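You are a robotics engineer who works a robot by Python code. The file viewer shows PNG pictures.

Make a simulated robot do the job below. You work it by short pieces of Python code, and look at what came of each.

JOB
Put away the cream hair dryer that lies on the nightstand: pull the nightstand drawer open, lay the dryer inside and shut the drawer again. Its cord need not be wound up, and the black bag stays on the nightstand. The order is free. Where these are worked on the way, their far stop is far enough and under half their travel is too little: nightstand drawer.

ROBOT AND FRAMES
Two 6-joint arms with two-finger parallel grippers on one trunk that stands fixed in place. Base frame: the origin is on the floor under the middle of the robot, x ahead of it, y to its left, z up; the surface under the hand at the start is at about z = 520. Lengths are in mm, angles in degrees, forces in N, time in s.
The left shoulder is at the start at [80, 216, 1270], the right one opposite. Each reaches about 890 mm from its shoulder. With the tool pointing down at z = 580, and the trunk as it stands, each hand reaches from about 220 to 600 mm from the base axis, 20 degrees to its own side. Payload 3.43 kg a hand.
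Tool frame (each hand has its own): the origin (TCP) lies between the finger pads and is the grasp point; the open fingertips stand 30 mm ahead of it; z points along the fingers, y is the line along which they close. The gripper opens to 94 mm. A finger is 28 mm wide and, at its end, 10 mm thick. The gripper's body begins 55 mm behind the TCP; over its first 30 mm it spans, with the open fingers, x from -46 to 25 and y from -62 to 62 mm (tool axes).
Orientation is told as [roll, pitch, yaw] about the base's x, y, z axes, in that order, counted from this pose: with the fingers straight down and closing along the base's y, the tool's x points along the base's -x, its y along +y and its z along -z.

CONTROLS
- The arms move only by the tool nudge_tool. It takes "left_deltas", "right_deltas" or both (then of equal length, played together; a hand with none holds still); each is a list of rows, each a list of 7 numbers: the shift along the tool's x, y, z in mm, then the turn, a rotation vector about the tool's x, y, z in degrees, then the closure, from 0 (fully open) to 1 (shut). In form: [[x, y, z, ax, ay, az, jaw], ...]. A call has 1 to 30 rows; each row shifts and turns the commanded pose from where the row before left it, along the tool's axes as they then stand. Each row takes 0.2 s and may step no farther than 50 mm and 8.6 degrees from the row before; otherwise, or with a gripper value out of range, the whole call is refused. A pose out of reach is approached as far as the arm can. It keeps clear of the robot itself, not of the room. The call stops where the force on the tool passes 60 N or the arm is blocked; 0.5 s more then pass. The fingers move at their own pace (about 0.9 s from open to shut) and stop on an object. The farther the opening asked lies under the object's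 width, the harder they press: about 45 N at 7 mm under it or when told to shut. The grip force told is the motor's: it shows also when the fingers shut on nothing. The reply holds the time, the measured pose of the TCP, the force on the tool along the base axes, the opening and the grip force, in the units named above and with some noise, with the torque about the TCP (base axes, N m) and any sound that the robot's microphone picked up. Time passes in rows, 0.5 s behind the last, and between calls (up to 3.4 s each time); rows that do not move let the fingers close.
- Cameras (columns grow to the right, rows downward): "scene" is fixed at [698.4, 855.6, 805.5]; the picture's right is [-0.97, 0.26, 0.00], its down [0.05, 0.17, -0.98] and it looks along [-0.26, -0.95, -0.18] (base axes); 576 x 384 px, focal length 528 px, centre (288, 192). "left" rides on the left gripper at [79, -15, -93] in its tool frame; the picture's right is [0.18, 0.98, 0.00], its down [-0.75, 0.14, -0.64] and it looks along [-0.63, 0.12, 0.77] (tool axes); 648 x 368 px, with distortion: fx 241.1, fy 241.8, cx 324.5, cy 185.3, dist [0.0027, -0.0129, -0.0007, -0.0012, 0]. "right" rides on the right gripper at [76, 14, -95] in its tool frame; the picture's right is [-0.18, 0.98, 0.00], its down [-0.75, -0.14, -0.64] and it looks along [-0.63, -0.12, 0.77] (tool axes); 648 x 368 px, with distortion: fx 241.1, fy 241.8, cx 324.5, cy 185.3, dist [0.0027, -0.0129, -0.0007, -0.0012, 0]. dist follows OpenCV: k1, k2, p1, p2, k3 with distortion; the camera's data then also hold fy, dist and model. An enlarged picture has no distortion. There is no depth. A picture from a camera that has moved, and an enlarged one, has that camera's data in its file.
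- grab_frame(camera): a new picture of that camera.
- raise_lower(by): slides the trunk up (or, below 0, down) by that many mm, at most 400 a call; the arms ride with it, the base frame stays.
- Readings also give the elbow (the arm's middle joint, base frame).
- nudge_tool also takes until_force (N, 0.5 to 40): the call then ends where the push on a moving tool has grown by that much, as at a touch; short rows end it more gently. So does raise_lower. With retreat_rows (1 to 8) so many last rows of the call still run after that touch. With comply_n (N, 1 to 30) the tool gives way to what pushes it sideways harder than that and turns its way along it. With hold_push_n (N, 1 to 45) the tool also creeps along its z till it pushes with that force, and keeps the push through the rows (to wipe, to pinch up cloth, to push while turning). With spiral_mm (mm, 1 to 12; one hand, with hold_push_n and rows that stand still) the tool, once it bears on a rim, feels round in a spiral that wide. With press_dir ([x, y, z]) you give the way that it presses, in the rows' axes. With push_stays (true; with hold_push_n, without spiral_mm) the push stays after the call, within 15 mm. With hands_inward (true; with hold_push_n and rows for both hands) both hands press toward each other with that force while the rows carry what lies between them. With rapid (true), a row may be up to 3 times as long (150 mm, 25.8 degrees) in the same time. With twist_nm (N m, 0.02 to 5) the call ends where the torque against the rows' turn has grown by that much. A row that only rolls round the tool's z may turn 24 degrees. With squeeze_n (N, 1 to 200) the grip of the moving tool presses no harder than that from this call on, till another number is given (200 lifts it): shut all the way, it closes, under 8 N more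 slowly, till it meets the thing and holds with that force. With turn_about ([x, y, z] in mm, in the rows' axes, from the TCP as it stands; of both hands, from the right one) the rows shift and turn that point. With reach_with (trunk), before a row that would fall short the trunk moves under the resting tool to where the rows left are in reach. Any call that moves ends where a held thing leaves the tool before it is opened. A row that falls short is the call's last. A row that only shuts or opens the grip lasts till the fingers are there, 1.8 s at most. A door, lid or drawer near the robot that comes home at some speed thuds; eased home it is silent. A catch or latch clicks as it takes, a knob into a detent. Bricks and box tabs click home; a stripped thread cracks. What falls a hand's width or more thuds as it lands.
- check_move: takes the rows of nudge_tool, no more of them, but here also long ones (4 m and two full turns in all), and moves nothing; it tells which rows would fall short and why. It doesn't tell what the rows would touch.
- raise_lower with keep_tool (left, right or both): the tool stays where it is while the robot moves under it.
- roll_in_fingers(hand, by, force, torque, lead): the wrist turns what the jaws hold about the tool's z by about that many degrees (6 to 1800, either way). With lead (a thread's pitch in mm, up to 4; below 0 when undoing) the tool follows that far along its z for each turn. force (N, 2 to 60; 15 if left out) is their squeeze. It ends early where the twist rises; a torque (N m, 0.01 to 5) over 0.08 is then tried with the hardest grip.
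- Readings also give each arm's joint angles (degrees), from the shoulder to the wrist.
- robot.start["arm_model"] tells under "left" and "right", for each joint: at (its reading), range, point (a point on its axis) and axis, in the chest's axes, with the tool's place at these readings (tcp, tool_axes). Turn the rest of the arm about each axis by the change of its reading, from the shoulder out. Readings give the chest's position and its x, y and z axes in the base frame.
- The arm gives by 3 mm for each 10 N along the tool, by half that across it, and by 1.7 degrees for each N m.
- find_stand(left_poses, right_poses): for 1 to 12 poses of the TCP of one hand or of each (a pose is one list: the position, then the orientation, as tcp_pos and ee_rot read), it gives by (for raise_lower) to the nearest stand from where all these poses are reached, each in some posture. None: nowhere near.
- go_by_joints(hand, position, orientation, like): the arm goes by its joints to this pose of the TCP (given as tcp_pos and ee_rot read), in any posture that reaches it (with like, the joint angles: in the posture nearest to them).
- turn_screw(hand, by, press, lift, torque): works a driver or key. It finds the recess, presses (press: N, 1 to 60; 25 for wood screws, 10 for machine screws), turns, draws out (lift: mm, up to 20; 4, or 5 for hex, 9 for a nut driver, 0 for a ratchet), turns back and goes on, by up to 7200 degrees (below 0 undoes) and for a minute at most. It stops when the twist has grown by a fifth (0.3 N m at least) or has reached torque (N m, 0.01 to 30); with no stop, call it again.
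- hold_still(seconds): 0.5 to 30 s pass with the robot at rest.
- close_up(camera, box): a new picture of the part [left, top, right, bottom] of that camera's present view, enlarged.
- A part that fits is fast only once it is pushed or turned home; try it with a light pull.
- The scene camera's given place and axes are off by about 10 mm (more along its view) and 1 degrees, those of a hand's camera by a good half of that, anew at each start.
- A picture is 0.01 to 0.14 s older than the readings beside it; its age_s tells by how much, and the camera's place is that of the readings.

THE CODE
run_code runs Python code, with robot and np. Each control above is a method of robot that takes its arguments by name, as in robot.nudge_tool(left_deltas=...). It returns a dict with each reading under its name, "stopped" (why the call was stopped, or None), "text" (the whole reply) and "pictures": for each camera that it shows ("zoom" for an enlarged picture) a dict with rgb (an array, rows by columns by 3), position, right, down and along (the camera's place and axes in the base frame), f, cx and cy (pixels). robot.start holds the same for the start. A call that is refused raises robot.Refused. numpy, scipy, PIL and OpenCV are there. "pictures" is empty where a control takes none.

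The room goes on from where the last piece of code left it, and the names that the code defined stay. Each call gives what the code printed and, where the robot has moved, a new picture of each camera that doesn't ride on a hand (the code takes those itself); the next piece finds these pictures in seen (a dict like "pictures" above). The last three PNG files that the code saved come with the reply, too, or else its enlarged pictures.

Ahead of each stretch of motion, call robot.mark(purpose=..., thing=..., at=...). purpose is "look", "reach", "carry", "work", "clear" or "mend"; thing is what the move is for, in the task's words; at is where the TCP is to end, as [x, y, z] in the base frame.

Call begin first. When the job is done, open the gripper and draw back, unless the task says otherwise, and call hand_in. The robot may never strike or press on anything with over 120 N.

Request:
begin()

```text
The code runs in /workdir/runs/start0.
clock: 0.0
left_tcp_pos: [440.5, 133.6, 761.1]
left_ee_rot: [0.1, -0.1, 0.0]
left_contact_force: [0.5, -0.6, 0.0]
left_ft_torque: [-0.03, 0.02, 0.0]
left_finger_gap: 94.0
left_grip_force: 0.1
left_joint angles: [-12.7, 2.8, 0.0, 104.1, 0.0, -106.9, 12.7]
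left_elbow: [134.8, 203.7, 908.7]
right_tcp_pos: [487.7, -352.4, 815.5]
right_ee_rot: [-0.1, -0.1, 0.0]
right_contact_force: [-0.3, -0.1, -0.2]
right_ft_torque: [0.02, 0.0, 0.05]
right_finger_gap: 94.3
right_grip_force: 0.1
right_joint angles: [18.5, 14.1, 0.0, 99.7, 0.0, -113.8, -18.5]
right_elbow: [197.3, -254.5, 925.7]
trunk travel left (down, up): [-601.0, 239.0]
chest position: [-0.5, 0.1, 1269.2]
chest axes: [[1.0, 0.0002, -0.0002], [-0.0002, 1.0, 0.0], [0.0002, 0.0, 1.0]]
at 0 s; pictures: scene
```

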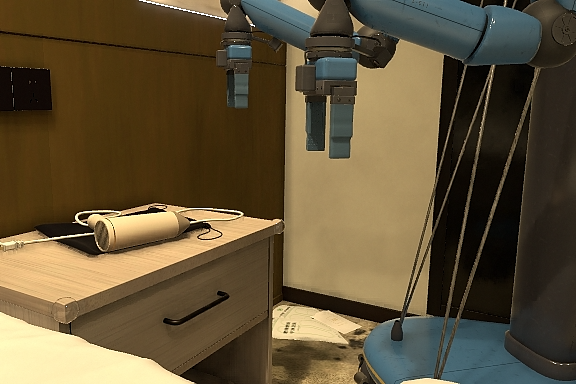

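```python
from PIL import Image
import cv2
print(robot.start.keys())
def save(p,name,scale=1):
    im=Image.fromarray(p['rgb'])
    if scale!=1: im=im.resize((int(im.width*scale),int(im.height*scale)),Image.LANCZOS)
    im.save(name)
L0=robot.grab_frame(camera='left'); R0=robot.grab_frame(camera='right')
print(L0['text'])
L0=L0['pictures']['left']; R0=R0['pictures']['right']
save(L0,'l0.png',2); save(R0,'r0.png',2)
z=robot.close_up(camera='scene',box=[0,170,300,370]); Z0=z['pictures']['zoom']; save(Z0,'z0.png')
print({k:v for k,v in Z0.items() if k!='rgb'},Z0['rgb'].shape)
print({k:v for k,v in L0.items() if k!='rgb'})
print(robot.start['arm_model'])
```

```text
dict_keys(['stopped', 'text', 'clock', 'left_tcp_pos', 'left_ee_rot', 'left_contact_force', 'left_ft_torque', 'left_finger_gap', 'left_grip_force', 'left_joint angles', 'left_elbow', 'right_tcp_pos', 'right_ee_rot', 'right_contact_force', 'right_ft_torque', 'right_finger_gap', 'right_grip_force', 'right_joint angles', 'right_elbow', 'trunk travel left (down, up)', 'chest position', 'chest axes', 'pictures', 'arm_model'])
taken
{'position': array([698.4, 855.6, 805.5]), 'right': array([-0.9653,  0.2611,  0.    ]), 'down': array([ 0.0467,  0.1727, -0.9839]), 'along': array([-0.2569, -0.9497, -0.1789]), 'f': 1012.8, 'cx': 553.0, 'cy': 42.2, 'age_s': 0.092} (384, 576, 3)
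{'position': array([361.4, 120.6, 853.3]), 'right': array([-1.842e-01,  9.829e-01,  2.000e-04]), 'down': array([0.7535, 0.1411, 0.6422]), 'along': array([ 0.6312,  0.1184, -0.7666]), 'f': 241.1, 'cx': 324.5, 'cy': 185.3, 'fy': 241.8, 'dist': array([ 0.0027, -0.0129, -0.0007, -0.0012,  0.    ]), 'model': 'radial', 'age_s': 0.027}
{'left': {'at': [-12.66, 2.83, 0.0, 104.08, 0.0, -106.9, 12.65], 'range': [[-107.0, 107.0], [-66.0, 124.0], [0.0, 0.0], [2.0, 147.0], [-164.0, 164.0], [-115.0, 115.0], [-172.0, 172.0]], 'point': [[79.7, 215.7, 102.1], [79.7, 215.7, 0.2], [85.0, 214.5, -108.4], [133.4, 203.6, -359.9], [238.7, 180.0, -365.8], [440.3, 134.7, -302.9], [440.3, 134.7, -372.9]], 'axis': [[-0.0002, 0.0, 1.0], [-0.2192, -0.9757, 0.0], [0.0, 0.0, 0.0], [-0.2192, -0.9757, 0.0], [-0.9334, 0.2097, -0.2912], [-0.2192, -0.9757, -0.0001], [-0.0005, 0.0, 1.0]], 'slides': [False, False, False, False, False, False, False], 'tcp': [440.4, 134.7, -507.9], 'tool_axes': [[-1.0, 0.0002, -0.0005], [0.0002, 1.0, 0.0], [0.0005, 0.0, -1.0]]}, 'right': {'at': [18.47, 14.15, 0.0, 99.67, 0.0, -113.83, -18.48], 'range': [[-107.0, 107.0], [-66.0, 124.0], [0.0, 0.0], [2.0, 147.0], [-164.0, 164.0], [-115.0, 115.0], [-172.0, 172.0]], 'point': [[79.7, -215.6, 102.1], [79.7, -215.6, 0.2], [105.0, -224.0, -105.2], [197.9, -255.0, -342.1], [300.2, -289.2, -334.9], [487.6, -351.8, -247.7], [487.6, -351.8, -317.7]], 'axis': [[0.0002, 0.0, -1.0], [-0.3167, -0.9485, 0.0], [0.0, 0.0, 0.0], [-0.3167, -0.9485, 0.0], [0.8676, -0.2897, 0.4041], [-0.3168, -0.9485, 0.0], [0.0002, -0.0001, -1.0]], 'slides': [False, False, False, False, False, False, False], 'tcp': [487.6, -351.8, -452.7], 'tool_axes': [[-1.0, -0.0001, -0.0002], [-0.0001, 1.0, -0.0001], [0.0002, -0.0001, -1.0]]}}
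at 0 s; pictures: l0.png, r0.png, z0.png
```

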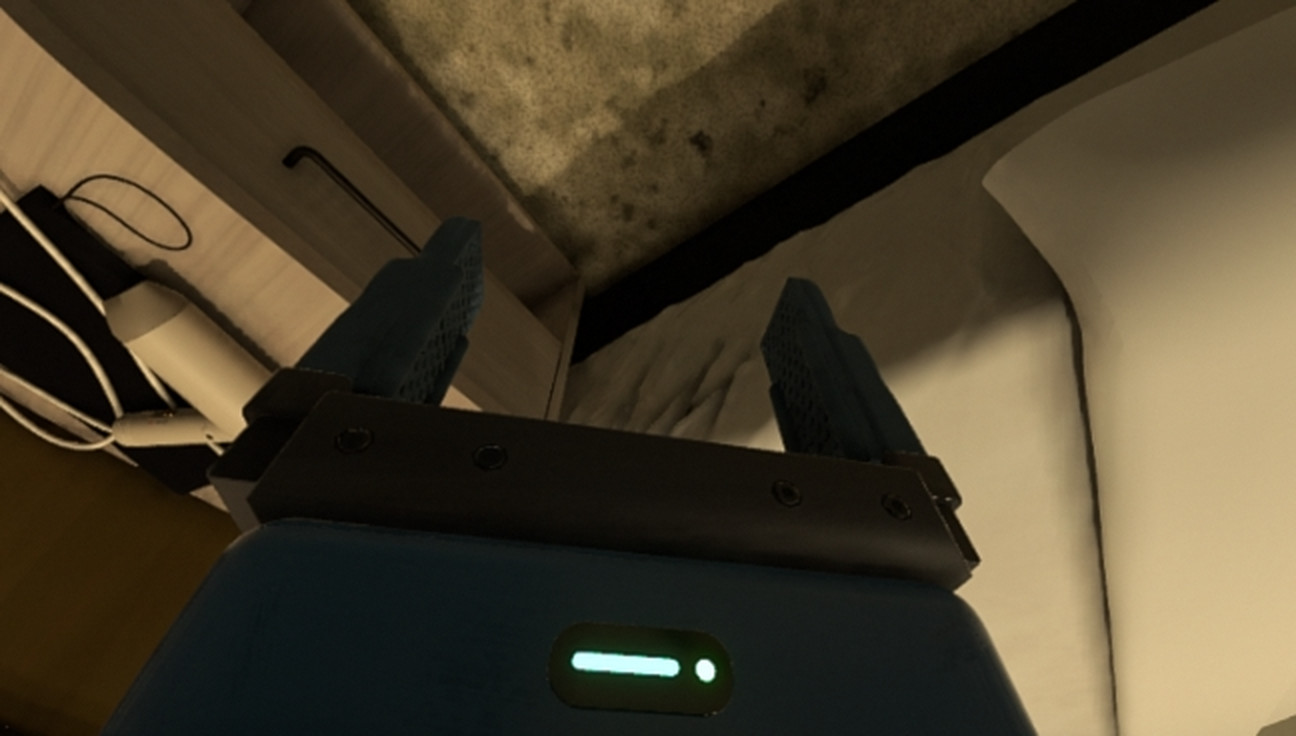

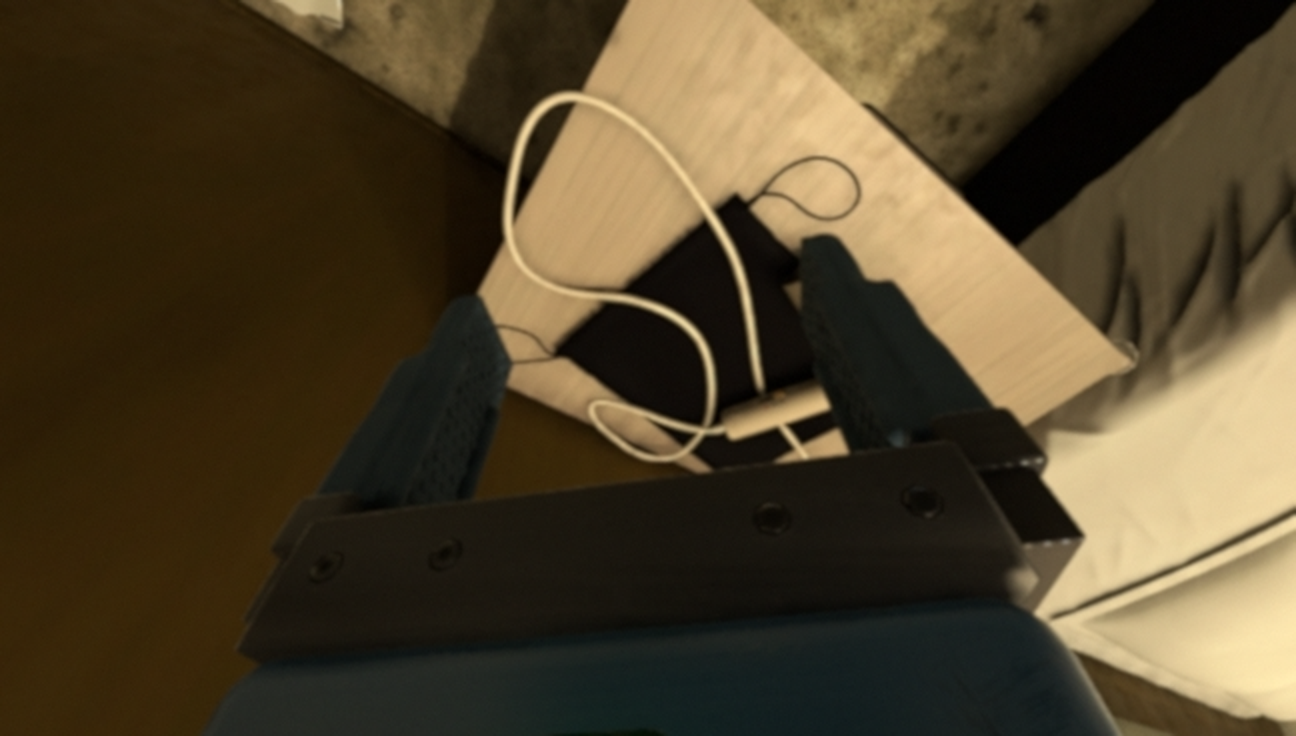

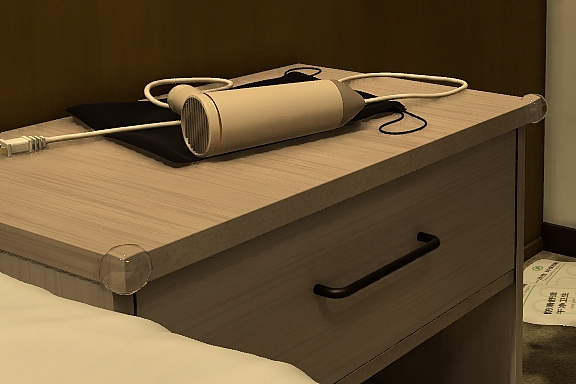

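```python
S0=robot.start['pictures']['scene']
def zoom(cam,box,name,scale=2):
    p=robot.close_up(camera=cam,box=box)['pictures']['zoom']; save(p,name,scale); return p
Z1=zoom('scene',[0,180,150,280],'z1.png')
Z2=zoom('scene',[140,170,290,270],'z2.png')
Z3=zoom('scene',[140,260,290,360],'z3.png')
```

```text
at 0 s; pictures: z1.png, z2.png, z3.png
```

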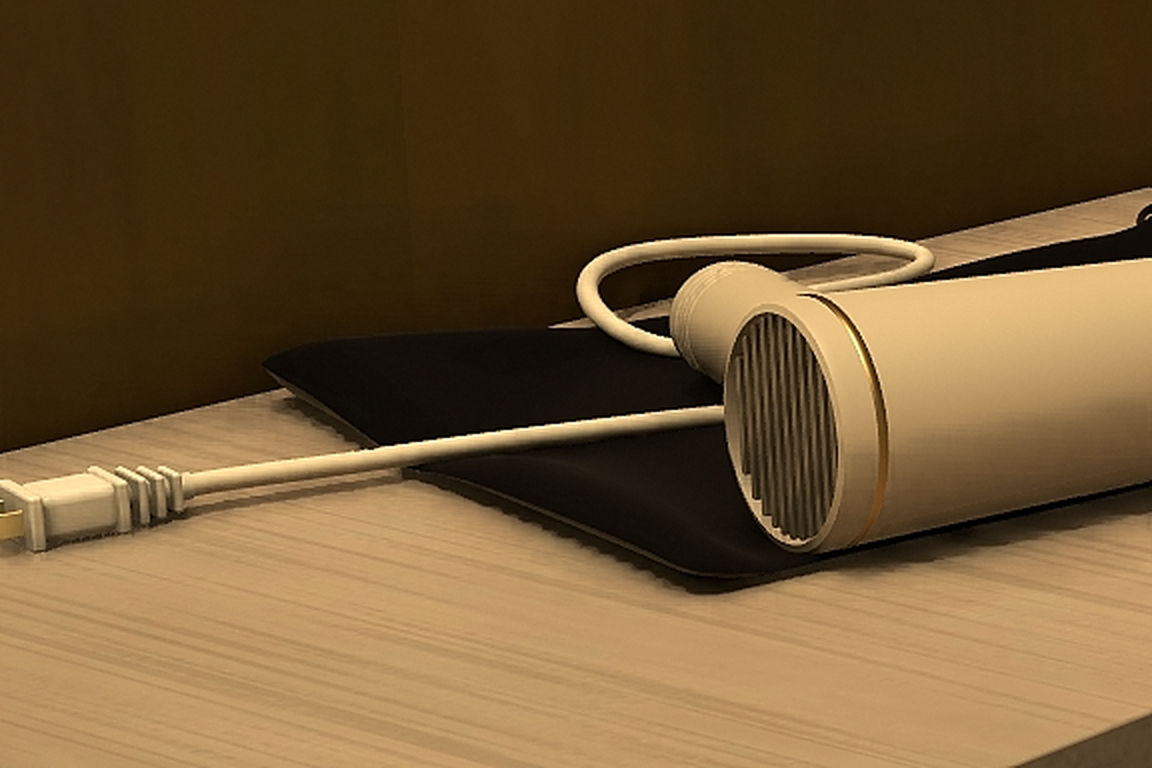

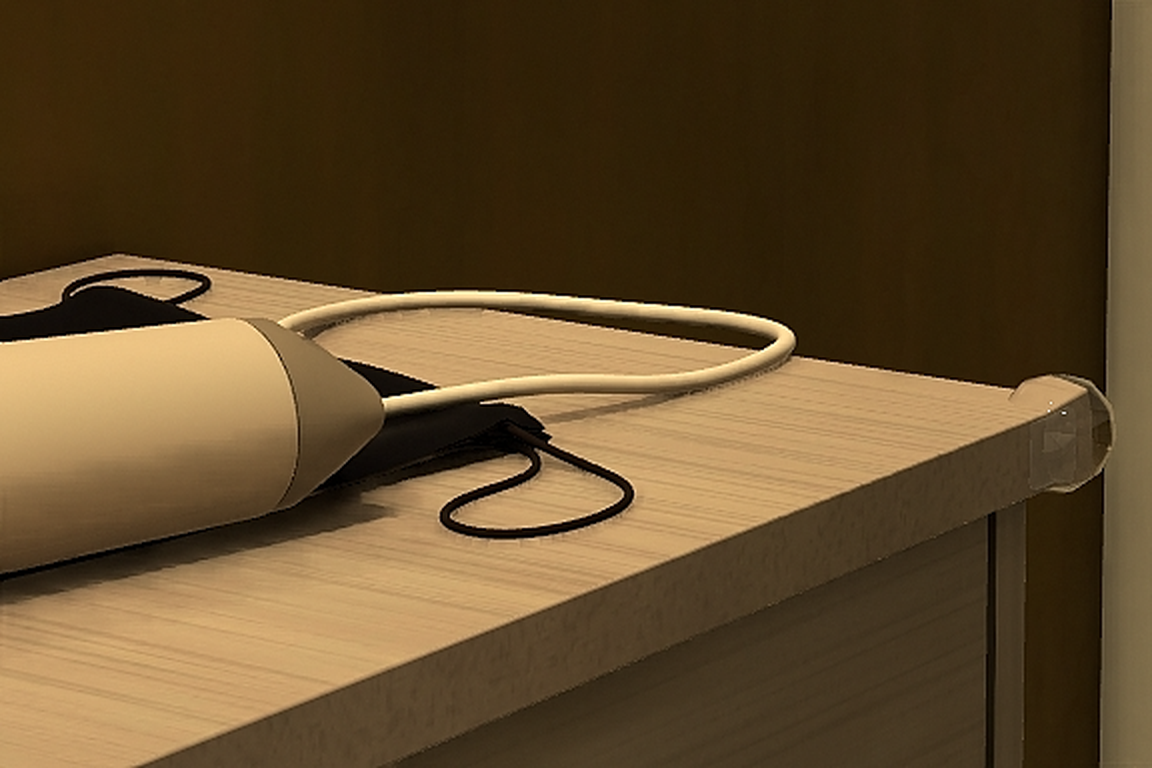

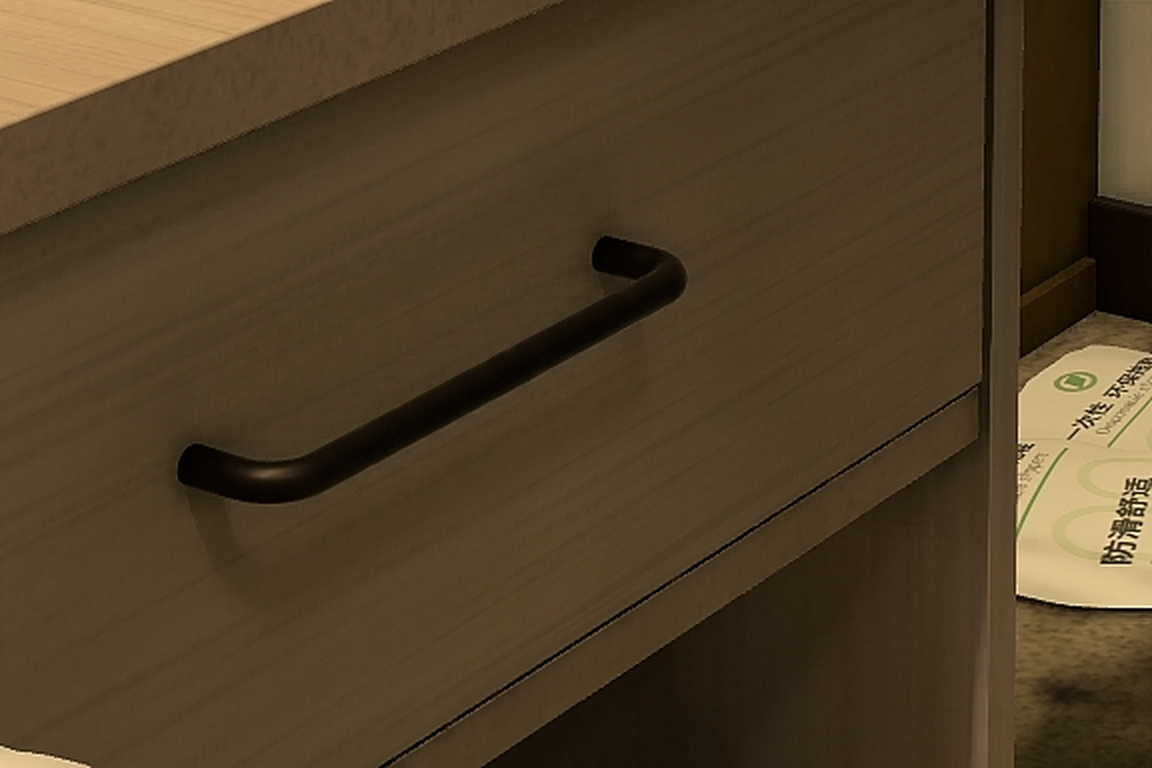

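```python
ZL=zoom('left',[0,40,300,260],'zl.png')
ZR=zoom('right',[220,0,590,240],'zr.png')
for p in (ZL,ZR): print({k:v for k,v in p.items() if k!='rgb'},p['rgb'].shape)
```

```text
{'position': array([361.4, 120.6, 853.3]), 'right': array([-1.842e-01,  9.829e-01,  2.000e-04]), 'down': array([0.7535, 0.1411, 0.6422]), 'along': array([ 0.6312,  0.1184, -0.7666]), 'f': 383.6, 'cx': 587.6, 'cy': 246.9, 'age_s': 0.027} (372, 648, 3)
{'position': array([ 411.9, -337.6,  911.3]), 'right': array([1.839e-01, 9.830e-01, 2.000e-04]), 'down': array([ 0.7539, -0.1411,  0.6416]), 'along': array([ 0.6307, -0.1179, -0.767 ]), 'f': 359.4, 'cx': 193.8, 'cy': 288.5, 'age_s': 0.028} (372, 648, 3)
at 0 s; pictures: zl.png, zr.png
```

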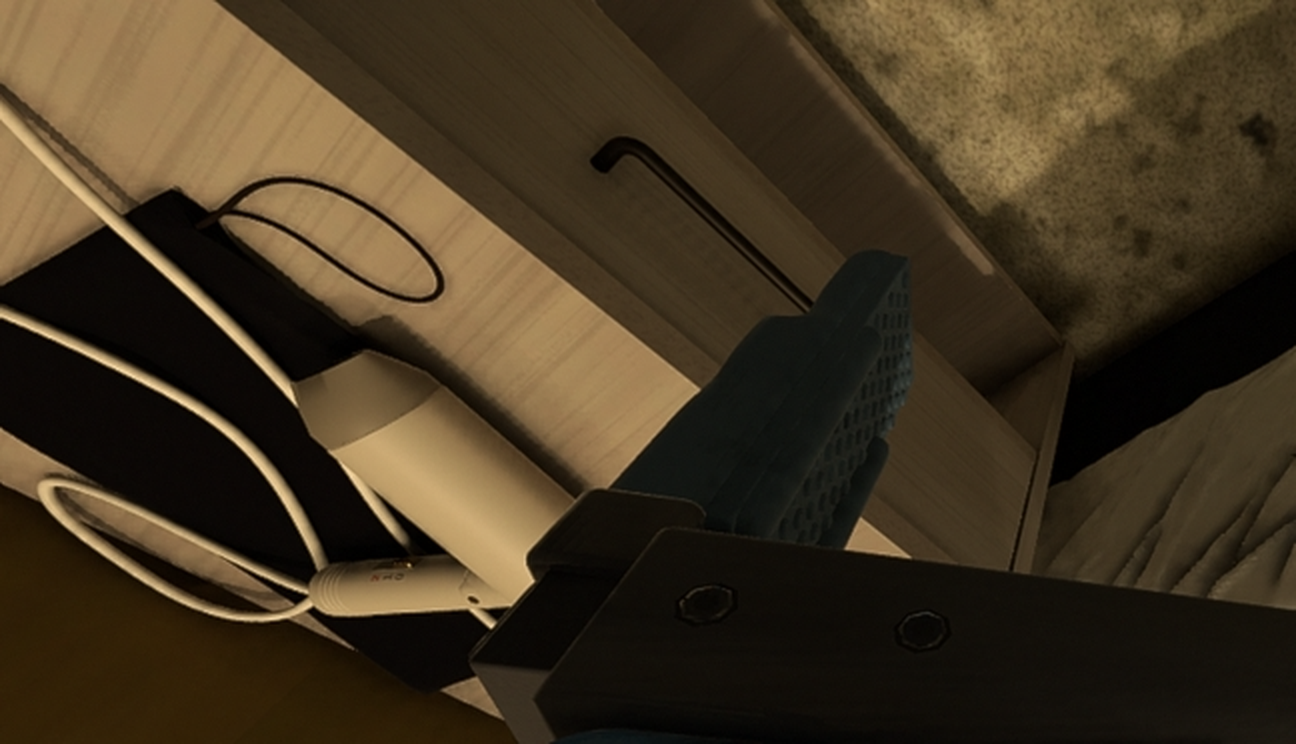

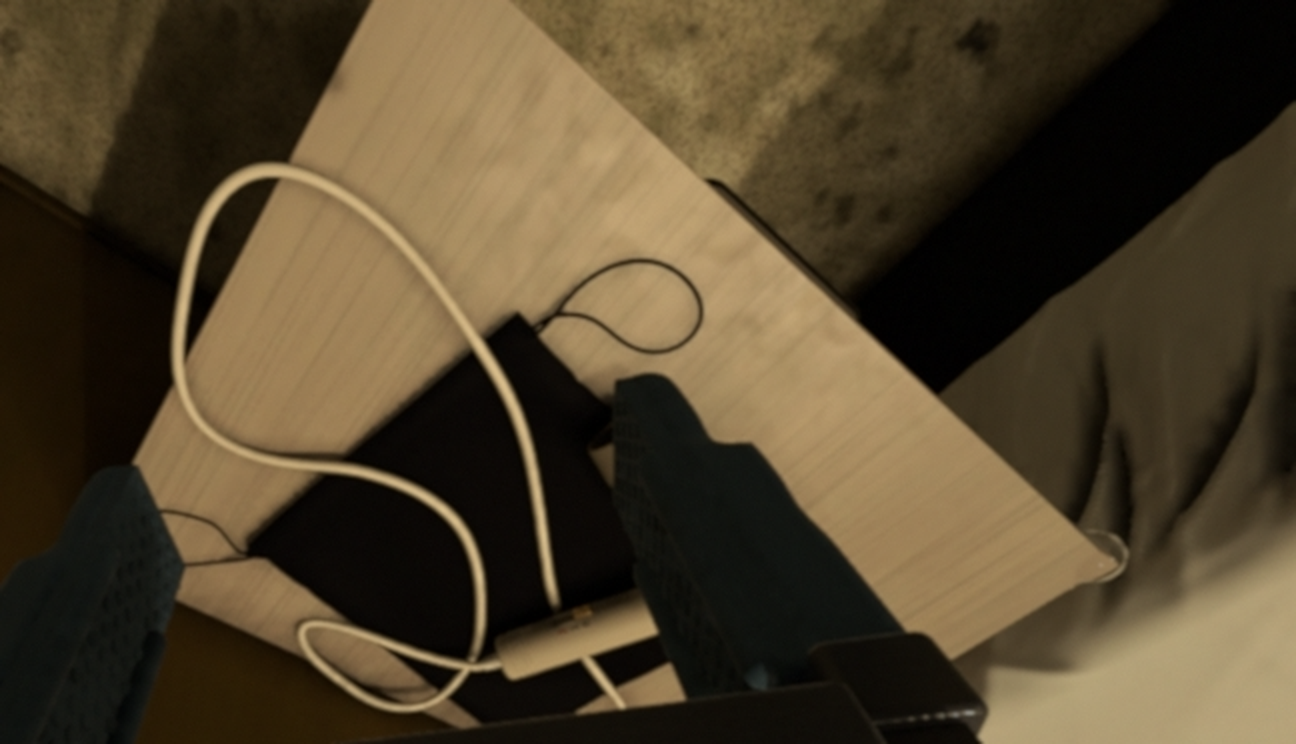

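```python
np.set_printoptions(precision=1,suppress=True,linewidth=160)
def ray(p,u,v,s=2):
    u=(u+0.5)/s-0.5; v=(v+0.5)/s-0.5
    fy=p.get('fy',p['f'])
    x=(u-p['cx'])/p['f']; y=(v-p['cy'])/fy
    if 'dist' in p and p['dist'] is not None:
        K=np.array([[p['f'],0,p['cx']],[0,fy,p['cy']],[0,0,1]])
        x,y=cv2.undistortPoints(np.array([[[u,v]]],float),K,np.array(p['dist'],float))[0,0]
    d=x*np.array(p['right'])+y*np.array(p['down'])+np.array(p['along'])
    return np.array(p['position'],float),d/np.linalg.norm(d)
def tri(*rs):
    A=np.zeros((3,3));b=np.zeros(3)
    for o,d in rs:
        M=np.eye(3)-np.outer(d,d);A+=M;b+=M@o
    X=np.linalg.solve(A,b)
    return X,[round(float(np.linalg.norm(np.cross(X-o,d))),1) for o,d in rs]
def onz(r,z):
    o,d=r; return o+d*(z-o[2])/d[2]
def proj(p,X,s=2):
    X=np.atleast_2d(X)-np.array(p['position'])
    z=X@np.array(p['along']);x=X@np.array(p['right'])/z;y=X@np.array(p['down'])/z
    if 'dist' in p and p['dist'] is not None:
        k1,k2,p1,p2,k3=p['dist'];r2=x*x+y*y;rad=1+k1*r2+k2*r2*r2
        x,y=x*rad+2*p1*x*y+p2*(r2+2*x*x),y*rad+p1*(r2+2*y*y)+2*p2*x*y
    u=x*p['f']+p['cx'];v=y*p.get('fy',p['f'])+p['cy']
    return np.stack([(u+0.5)*s-0.5,(v+0.5)*s-0.5],-1)
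print('handle root R',tri(ray(Z3,603,255),ray(ZL,600,163)))
print('bag corner',tri(ray(ZL,176,187),ray(ZR,519,313),ray(Z2,520,405)))
print('string fork',tri(ray(ZL,222,212),ray(ZR,555,315),ray(Z2,540,442)))
print('corner FL',tri(ray(Z0,125,258,1),ray(ZR,1117,563)))
print('handle end',tri(ray(ZL,310,592),ray(ZR,500,660)))
for z in (520,550,570):
    print(z)
    print(' FL',onz(ray(Z0,125,258,1),z),onz(ray(ZR,1117,563),z))
    print(' FR',onz(ray(Z2,1085,398),z),' BR',onz(ray(Z2,118,254),z))
    print(' front edge R',onz(ray(ZR,512,0),z),onz(ray(ZR,1070,520),z),' L',onz(ray(ZL,217,0),z),onz(ray(ZL,697,387),z))
```

```text
handle root R (array([ 561.1, -178.8,  401. ]), [7.3, 7.3])
bag corner (array([ 562.9, -293.1,  518.3]), [14.3, 0.5, 13.8])
string fork (array([ 565.7, -274. ,  517.3]), [8.1, 2.6, 5.8])
corner FL (array([815.7, 105.5, 520. ]), [1.0, 1.0])
handle end (array([ 799.1, -328.6,  541.5]), [7.3, 7.3])
520
 FL [816.7 103.7 520. ] [814.4 104.9 520. ]
 FR [ 403.8 -293.4  520. ]  BR [ 679.6 -592.9  520. ]
 front edge R [ 429.2 -287.3  520. ] [768.1  57.4 520. ]  L [ 467.5 -218.4  520. ] [610.7 -79.7 520. ]
550
 FL [804.3 182.7 550. ] [783.5  71.  550. ]
 FR [ 434.8 -172.7  550. ]  BR [ 681.6 -440.7  550. ]
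 front edge R [ 427.9 -291.1  550. ] [740.8  27.1 550. ]  L [ 458.  -187.9  550. ] [588.3 -61.6 550. ]
570
 FL [796.  235.4 570. ] [762.9  48.4 570. ]
 FR [455.4 -92.2 570. ]  BR [ 682.9 -339.2  570. ]
 front edge R [ 427.  -293.7  570. ] [722.6   6.9 570. ]  L [ 451.6 -167.5  570. ] [573.3 -49.6 570. ]
at 0 s; pictures: none, as the robot has not moved
```

```python
from PIL import ImageDraw
def mark(p,pts,name,s=2,col='red',lines=None):
    im=Image.fromarray(p['rgb']).resize((p['rgb'].shape[1]*s,p['rgb'].shape[0]*s),Image.LANCZOS); d=ImageDraw.Draw(im)
    for i,(u,v) in enumerate(proj(p,np.array(pts),s)):
        d.ellipse([u-3,v-3,u+3,v+3],outline=col); d.text((u+4,v),str(i),fill=col)
    for ln in (lines or []):
        d.line([tuple(x) for x in proj(p,np.array(ln),s)],fill='lime')
    im.save(name)
Z4=robot.close_up(camera='scene',box=[260,75,395,165])['pictures']['zoom']
Z5=robot.close_up(camera='scene',box=[180,35,300,115])['pictures']['zoom']
tl=np.array(robot.start['left_tcp_pos']);tr=np.array(robot.start['right_tcp_pos'])
def tips(t): return [t+[sx*14,sy*47,-30] for sx in(-1,1) for sy in (-1,1)]
mark(Z4,tips(tl),'z4.png');mark(Z5,tips(tr),'z5.png')
Z6=zoom('scene',[0,260,150,360],'z6.png')
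```

```text
at 0 s; pictures: z4.png, z5.png, z6.png
```

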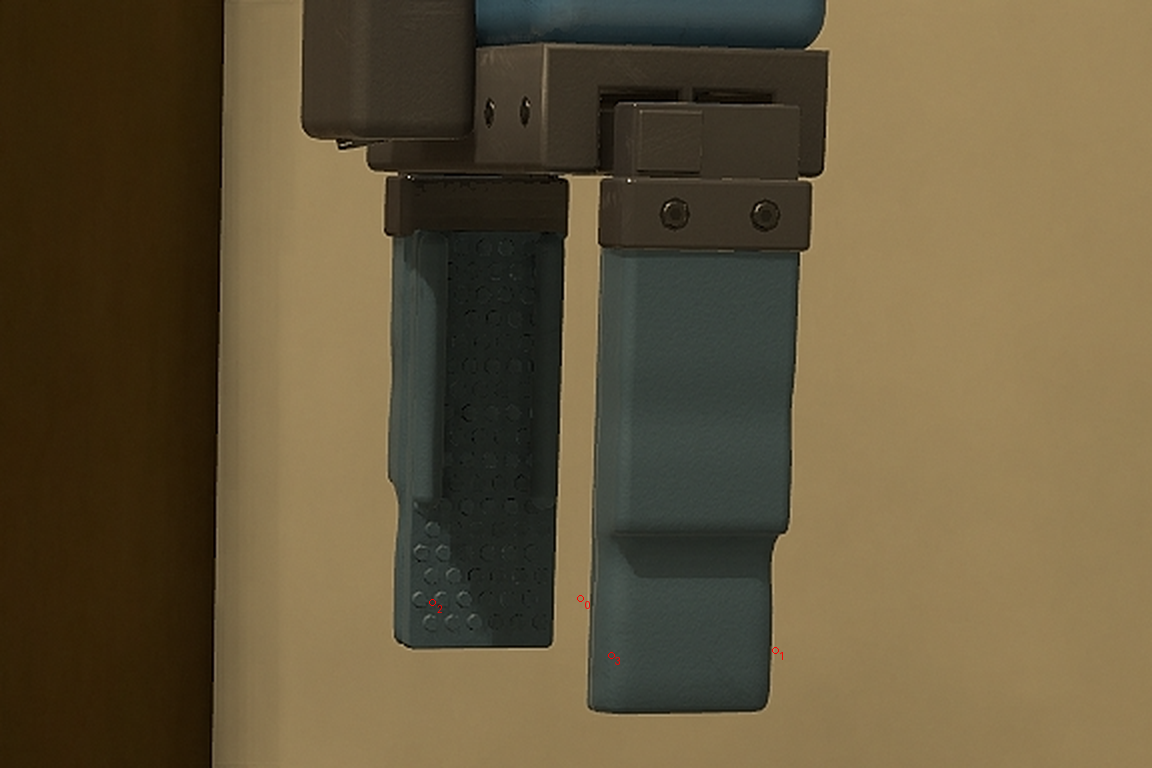

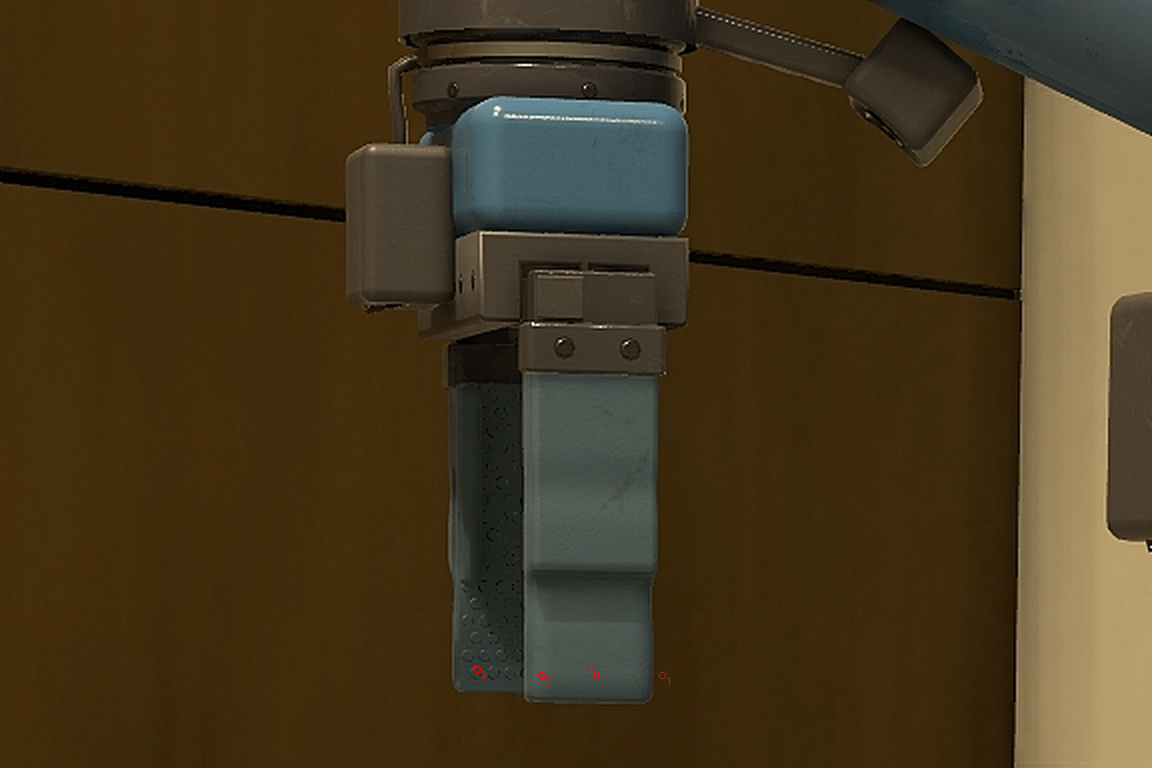

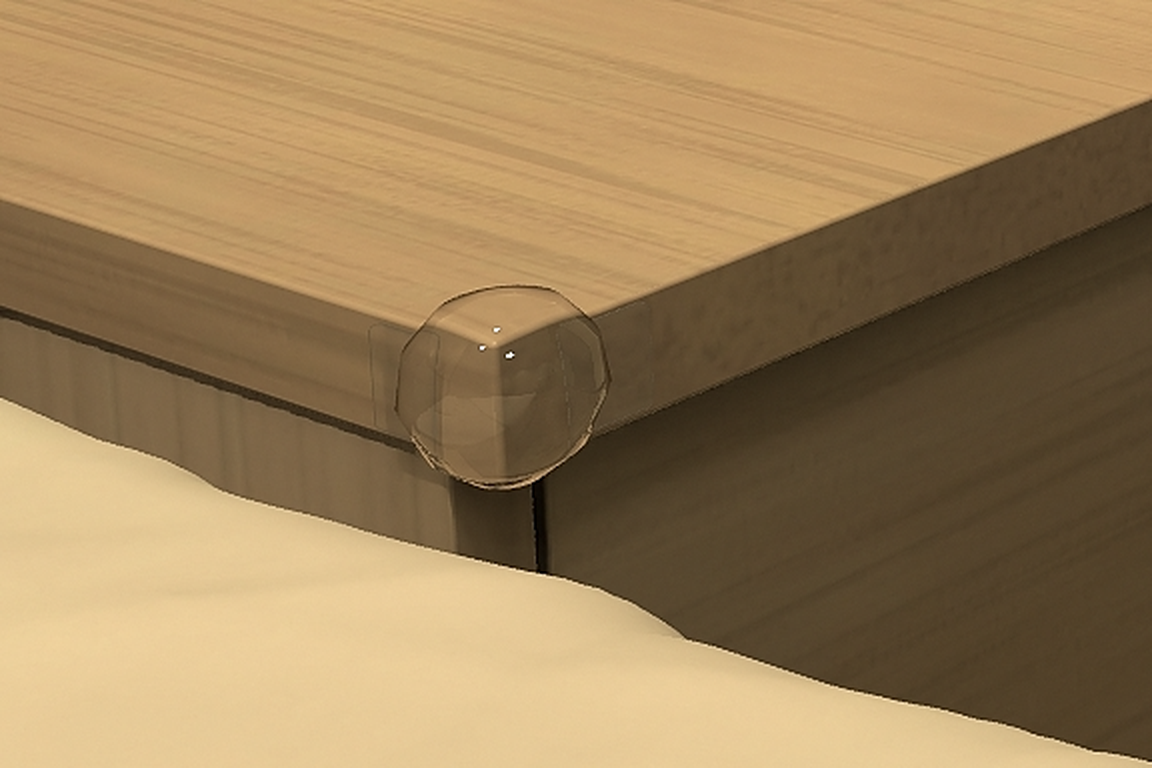

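```python
from scipy.optimize import least_squares
from scipy.spatial.transform import Rotation as Rot
for p in (S0,Z0,Z1,Z2,Z3,Z4,Z5,Z6): p['cam']='scene'
for p in (L0,ZL): p['cam']='left'
for p in (R0,ZR): p['cam']='right'
CAL={c:np.zeros(6) for c in ('scene','left','right')}
def cor(p,cal=None):
    c=(cal or CAL)[p['cam']]
    M=np.array([p['right'],p['down'],p['along']]).T
    M2=M@Rot.from_rotvec(np.radians(c[3:])).as_matrix()
    q=dict(p);q['position']=np.array(p['position'])+M@c[:3];q['right'],q['down'],q['along']=M2.T
    return q
# params
P0=dict(ox=815,oy=105,oz=520,yaw=-136,W=570,D=410,th=25,hu1=200,hu2=370,hz=-120,hn=-12,hb=20)
free0=dict(bagc=[563,-293,525],fork=[565,-274,523],hend=[799,-328,541],stain=[700,200,0],stain2=[800,100,0],sw=[780,-280,555])
def NF(P):
    a=np.radians(P['yaw']);u=np.array([np.cos(a),np.sin(a),0]);n=np.array([u[1],-u[0],0]);o=np.array([P['ox'],P['oy'],P['oz']])
    return lambda a,b,c:o+a*u+b*n+np.array([0,0,c])
def obs(P,F):
    N=NF(P);W,D,th=P['W'],P['D'],P['th']
    pts=[(Z6,497,347,N(0,0,0),2),(Z2,118,253,N(W,-D,0),2),(ZR,1118,563,N(0,0,0),3),
      (Z3,603,255,N(P['hu2'],P['hn'],P['hz']),3),(Z3,191,465,N(P['hu1'],P['hn'],P['hz']),3),(ZL,600,164,N(P['hu2'],P['hn'],P['hz']),2),
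      (ZL,176,187,F['bagc'],3),(ZR,519,313,F['bagc'],3),
      (ZL,222,212,F['fork'],3),(ZR,555,315,F['fork'],3),(Z2,538,441,F['fork'],8),
      (ZL,310,592,F['hend'],4),(ZR,500,662,F['hend'],4),
      (ZL,1255,130,F['stain'],3),(ZR,977,38,F['stain'],3),(ZL,1141,242,F['stain2'],3),(ZR,845,207,F['stain2'],3),
      (Z4,482,648,tl+[0,-47,-30],6),(Z4,682,713,tl+[0,55,-30],6),(Z5,590,702,tr+[0,55,-30],5)]
    fe=(N(0,0,0),N(W,0,0));re=(N(W,0,0),N(W,-D,0));le=(N(0,0,0),N(0,-D,0));be=(N(0,-D,0),N(W,-D,0));fb=(N(0,0,-th),N(W,0,-th))
    hb=(N(P['hu1'],P['hb'],P['hz']),N(P['hu2'],P['hb'],P['hz']))
    lns=[(Z6,1150,99,fe,2),(Z6,0,197,le,2),(Z2,135,767,fe,2),(Z2,1020,426,fe,2),(Z2,1000,386,re,2),(Z2,370,291,re,2),(Z1,0,453,be,2),(Z1,1150,188,be,2),
      (Z6,1150,205,fb,2),(Z2,990,513,fb,2),
      (ZL,217,0,fe,1.5),(ZL,697,387,fe,1.5),(ZL,905,553,fe,2),(ZL,0,484,be,2),(ZL,340,644,be,2),
      (ZR,512,0,fe,1.5),(ZR,1070,520,fe,1.5),(ZR,372,0,re,1.5),(ZR,137,460,re,1.5),(ZR,185,604,be,2),(ZR,290,653,be,2),(ZR,960,655,le,2),
      (Z3,400,427,hb,2),(Z3,620,310,hb,2),(ZL,680,184,hb,2),(ZL,800,300,hb,2)]
    return pts,lns
def fit(obs,P0,free0,extra=None):
    kp=list(P0);kf=list(free0);cams=['scene','left','right']
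    x0=np.r_[np.zeros(18),[P0[k] for k in kp],np.ravel([free0[k] for k in kf])]
    def un(x):
        return {c:x[6*i:6*i+6] for i,c in enumerate(cams)},dict(zip(kp,x[18:18+len(kp)])),dict(zip(kf,x[18+len(kp):].reshape(-1,3)))
    def res(x):
        cal,P,F=un(x);pts,lns=obs(P,F);r=[]
        for p,u,v,X,s in pts: r+=list((proj(cor(p,cal),X)[0]-[u,v])/s)
        for p,u,v,(A,B),s in lns:
            o,d=ray(cor(p,cal),u,v);nn=np.cross(A-o,B-o);nn/=np.linalg.norm(nn);r.append(nn@d*p['f']*2/s)
        r+=list(cal['scene']/[7,7,12,.7,.7,.7])+list(cal['left']/[4,4,6,.4,.4,.4])+list(cal['right']/[4,4,6,.4,.4,.4])
        r+=[(P['oz']-520)/5,F['stain'][2]/3,F['stain2'][2]/3,(P['hu1']+P['hu2']-P['W'])/2]
        if extra: r+=list(extra(P,F))
        return np.array(r)
    s=least_squares(res,x0,loss='soft_l1',x_scale='jac')
    return un(s.x),s.fun
(CAL,P,F),r=fit(obs,P0,free0)
print(CAL);print({k:round(v,1) for k,v in P.items()});print(F);print(r)
N=NF(P);print('handle',N(P['W']/2,P['hb'],P['hz']))
```

```text
{'scene': array([ 2.7, -6.9, -1.5,  0. ,  0.2, -0.9]), 'left': array([-1.9,  4.4, -8.9,  0. , -0. , -0.6]), 'right': array([ 0.3, -3.2, -5.2,  0.2, -0.5,  0.2])}
{'ox': np.float64(810.4), 'oy': np.float64(101.6), 'oz': np.float64(519.5), 'yaw': np.float64(-135.0), 'W': np.float64(598.5), 'D': np.float64(401.2), 'th': np.float64(23.8), 'hu1': np.float64(219.4), 'hu2': np.float64(379.0), 'hz': np.float64(-110.0), 'hn': np.float64(-20.4), 'hb': np.float64(7.0)}
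{'bagc': array([ 555.7, -294.6,  520.6]), 'fork': array([ 560.8, -275.7,  525.1]), 'hend': array([ 796. , -330.7,  550.1]), 'stain': array([564.2, 237.2,   0.4]), 'stain2': array([705.1, 139.2,   0.2]), 'sw': array([ 781.1, -276.6,  549.8])}
[ 0.   1.7 -0.1  0.3 -0.2  0.1  0.1 -0.1  0.   0.1 -0.1  0.2 -0.   0.3 -0.1 -0.3 -0.1 -0.2  0.3  0.9  0.5  0.6  0.   0.  -0.  -0.   0.3  0.1 -0.3 -0.1  0.2
 -0.2 -0.1  0.2 -0.1 -0.3  0.  -0.3  0.3  0.2  0.3 -0.7  0.3  0.5  0.1  0.3 -0.1  0.6  0.3 -0.5  0.3 -0.3  0.  -0.1 -0.  -0.2 -0.2  0.1 -0.4  0.2 -0.6  0.3
 -0.1  0.   0.4 -0.3  0.4 -1.  -0.1  0.   0.3 -1.3 -0.5  1.1 -1.5  0.  -0.1 -1.6  0.1 -0.8 -0.9  0.4 -1.1  0.5 -0.1  0.1  0.1 -0. ]
handle [ 594.  -105.2  409.4]
at 0 s; pictures: none, as the robot has not moved
```

```python
O=N(0,0,0);U=N(1,0,0)-O;Nn=N(0,1,0)-O;Zv=np.array([0,0,1.])
def toN(X): X=np.array(X)-O; return np.array([X@U,X@Nn,X[...,2]]).T
def top(p,c=0,ar=(-100,750),br=(-450,350),k=1.3,gain=1.0,grid=True):
    aa,bb=np.meshgrid(np.arange(ar[0],ar[1],1/k),np.arange(br[0],br[1],1/k))
    X=O+aa[...,None]*U+bb[...,None]*Nn+c*Zv
    q=cor(p);uv=proj(q,X.reshape(-1,3),1).reshape(aa.shape+(2,)).astype(np.float32)
    D=(X-q['position']);zz=D@q['along'];bad=(zz<1)|(np.linalg.norm(D,axis=-1)>2.6*zz)
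    uv[bad]=-10
    im=cv2.remap(p['rgb'],uv[...,0],uv[...,1],cv2.INTER_CUBIC)
    im=np.clip(255*(im/255.)**(1/gain),0,255).astype(np.uint8)
    im=Image.fromarray(im);d=ImageDraw.Draw(im)
    if grid:
      for a in range(int(np.ceil(ar[0]/50))*50,ar[1],50):
        for b in range(int(np.ceil(br[0]/50))*50,br[1],50):
            x,y=(a-ar[0])*k,(b-br[0])*k;d.line([x-3,y,x+3,y],fill='cyan');d.line([x,y-3,x,y+3],fill='cyan')
            if a%100==0 and b%100==0:d.text((x+3,y+2),f'{a},{b}',fill='cyan')
    return im
top(R0,10,gain=1.4).save('t1.png');top(ZL,10,gain=1.4).save('t2.png');top(Z0,10,gain=1.4).save('t3.png')
```

```text
at 0 s; pictures: t1.png, t2.png, t3.png
```

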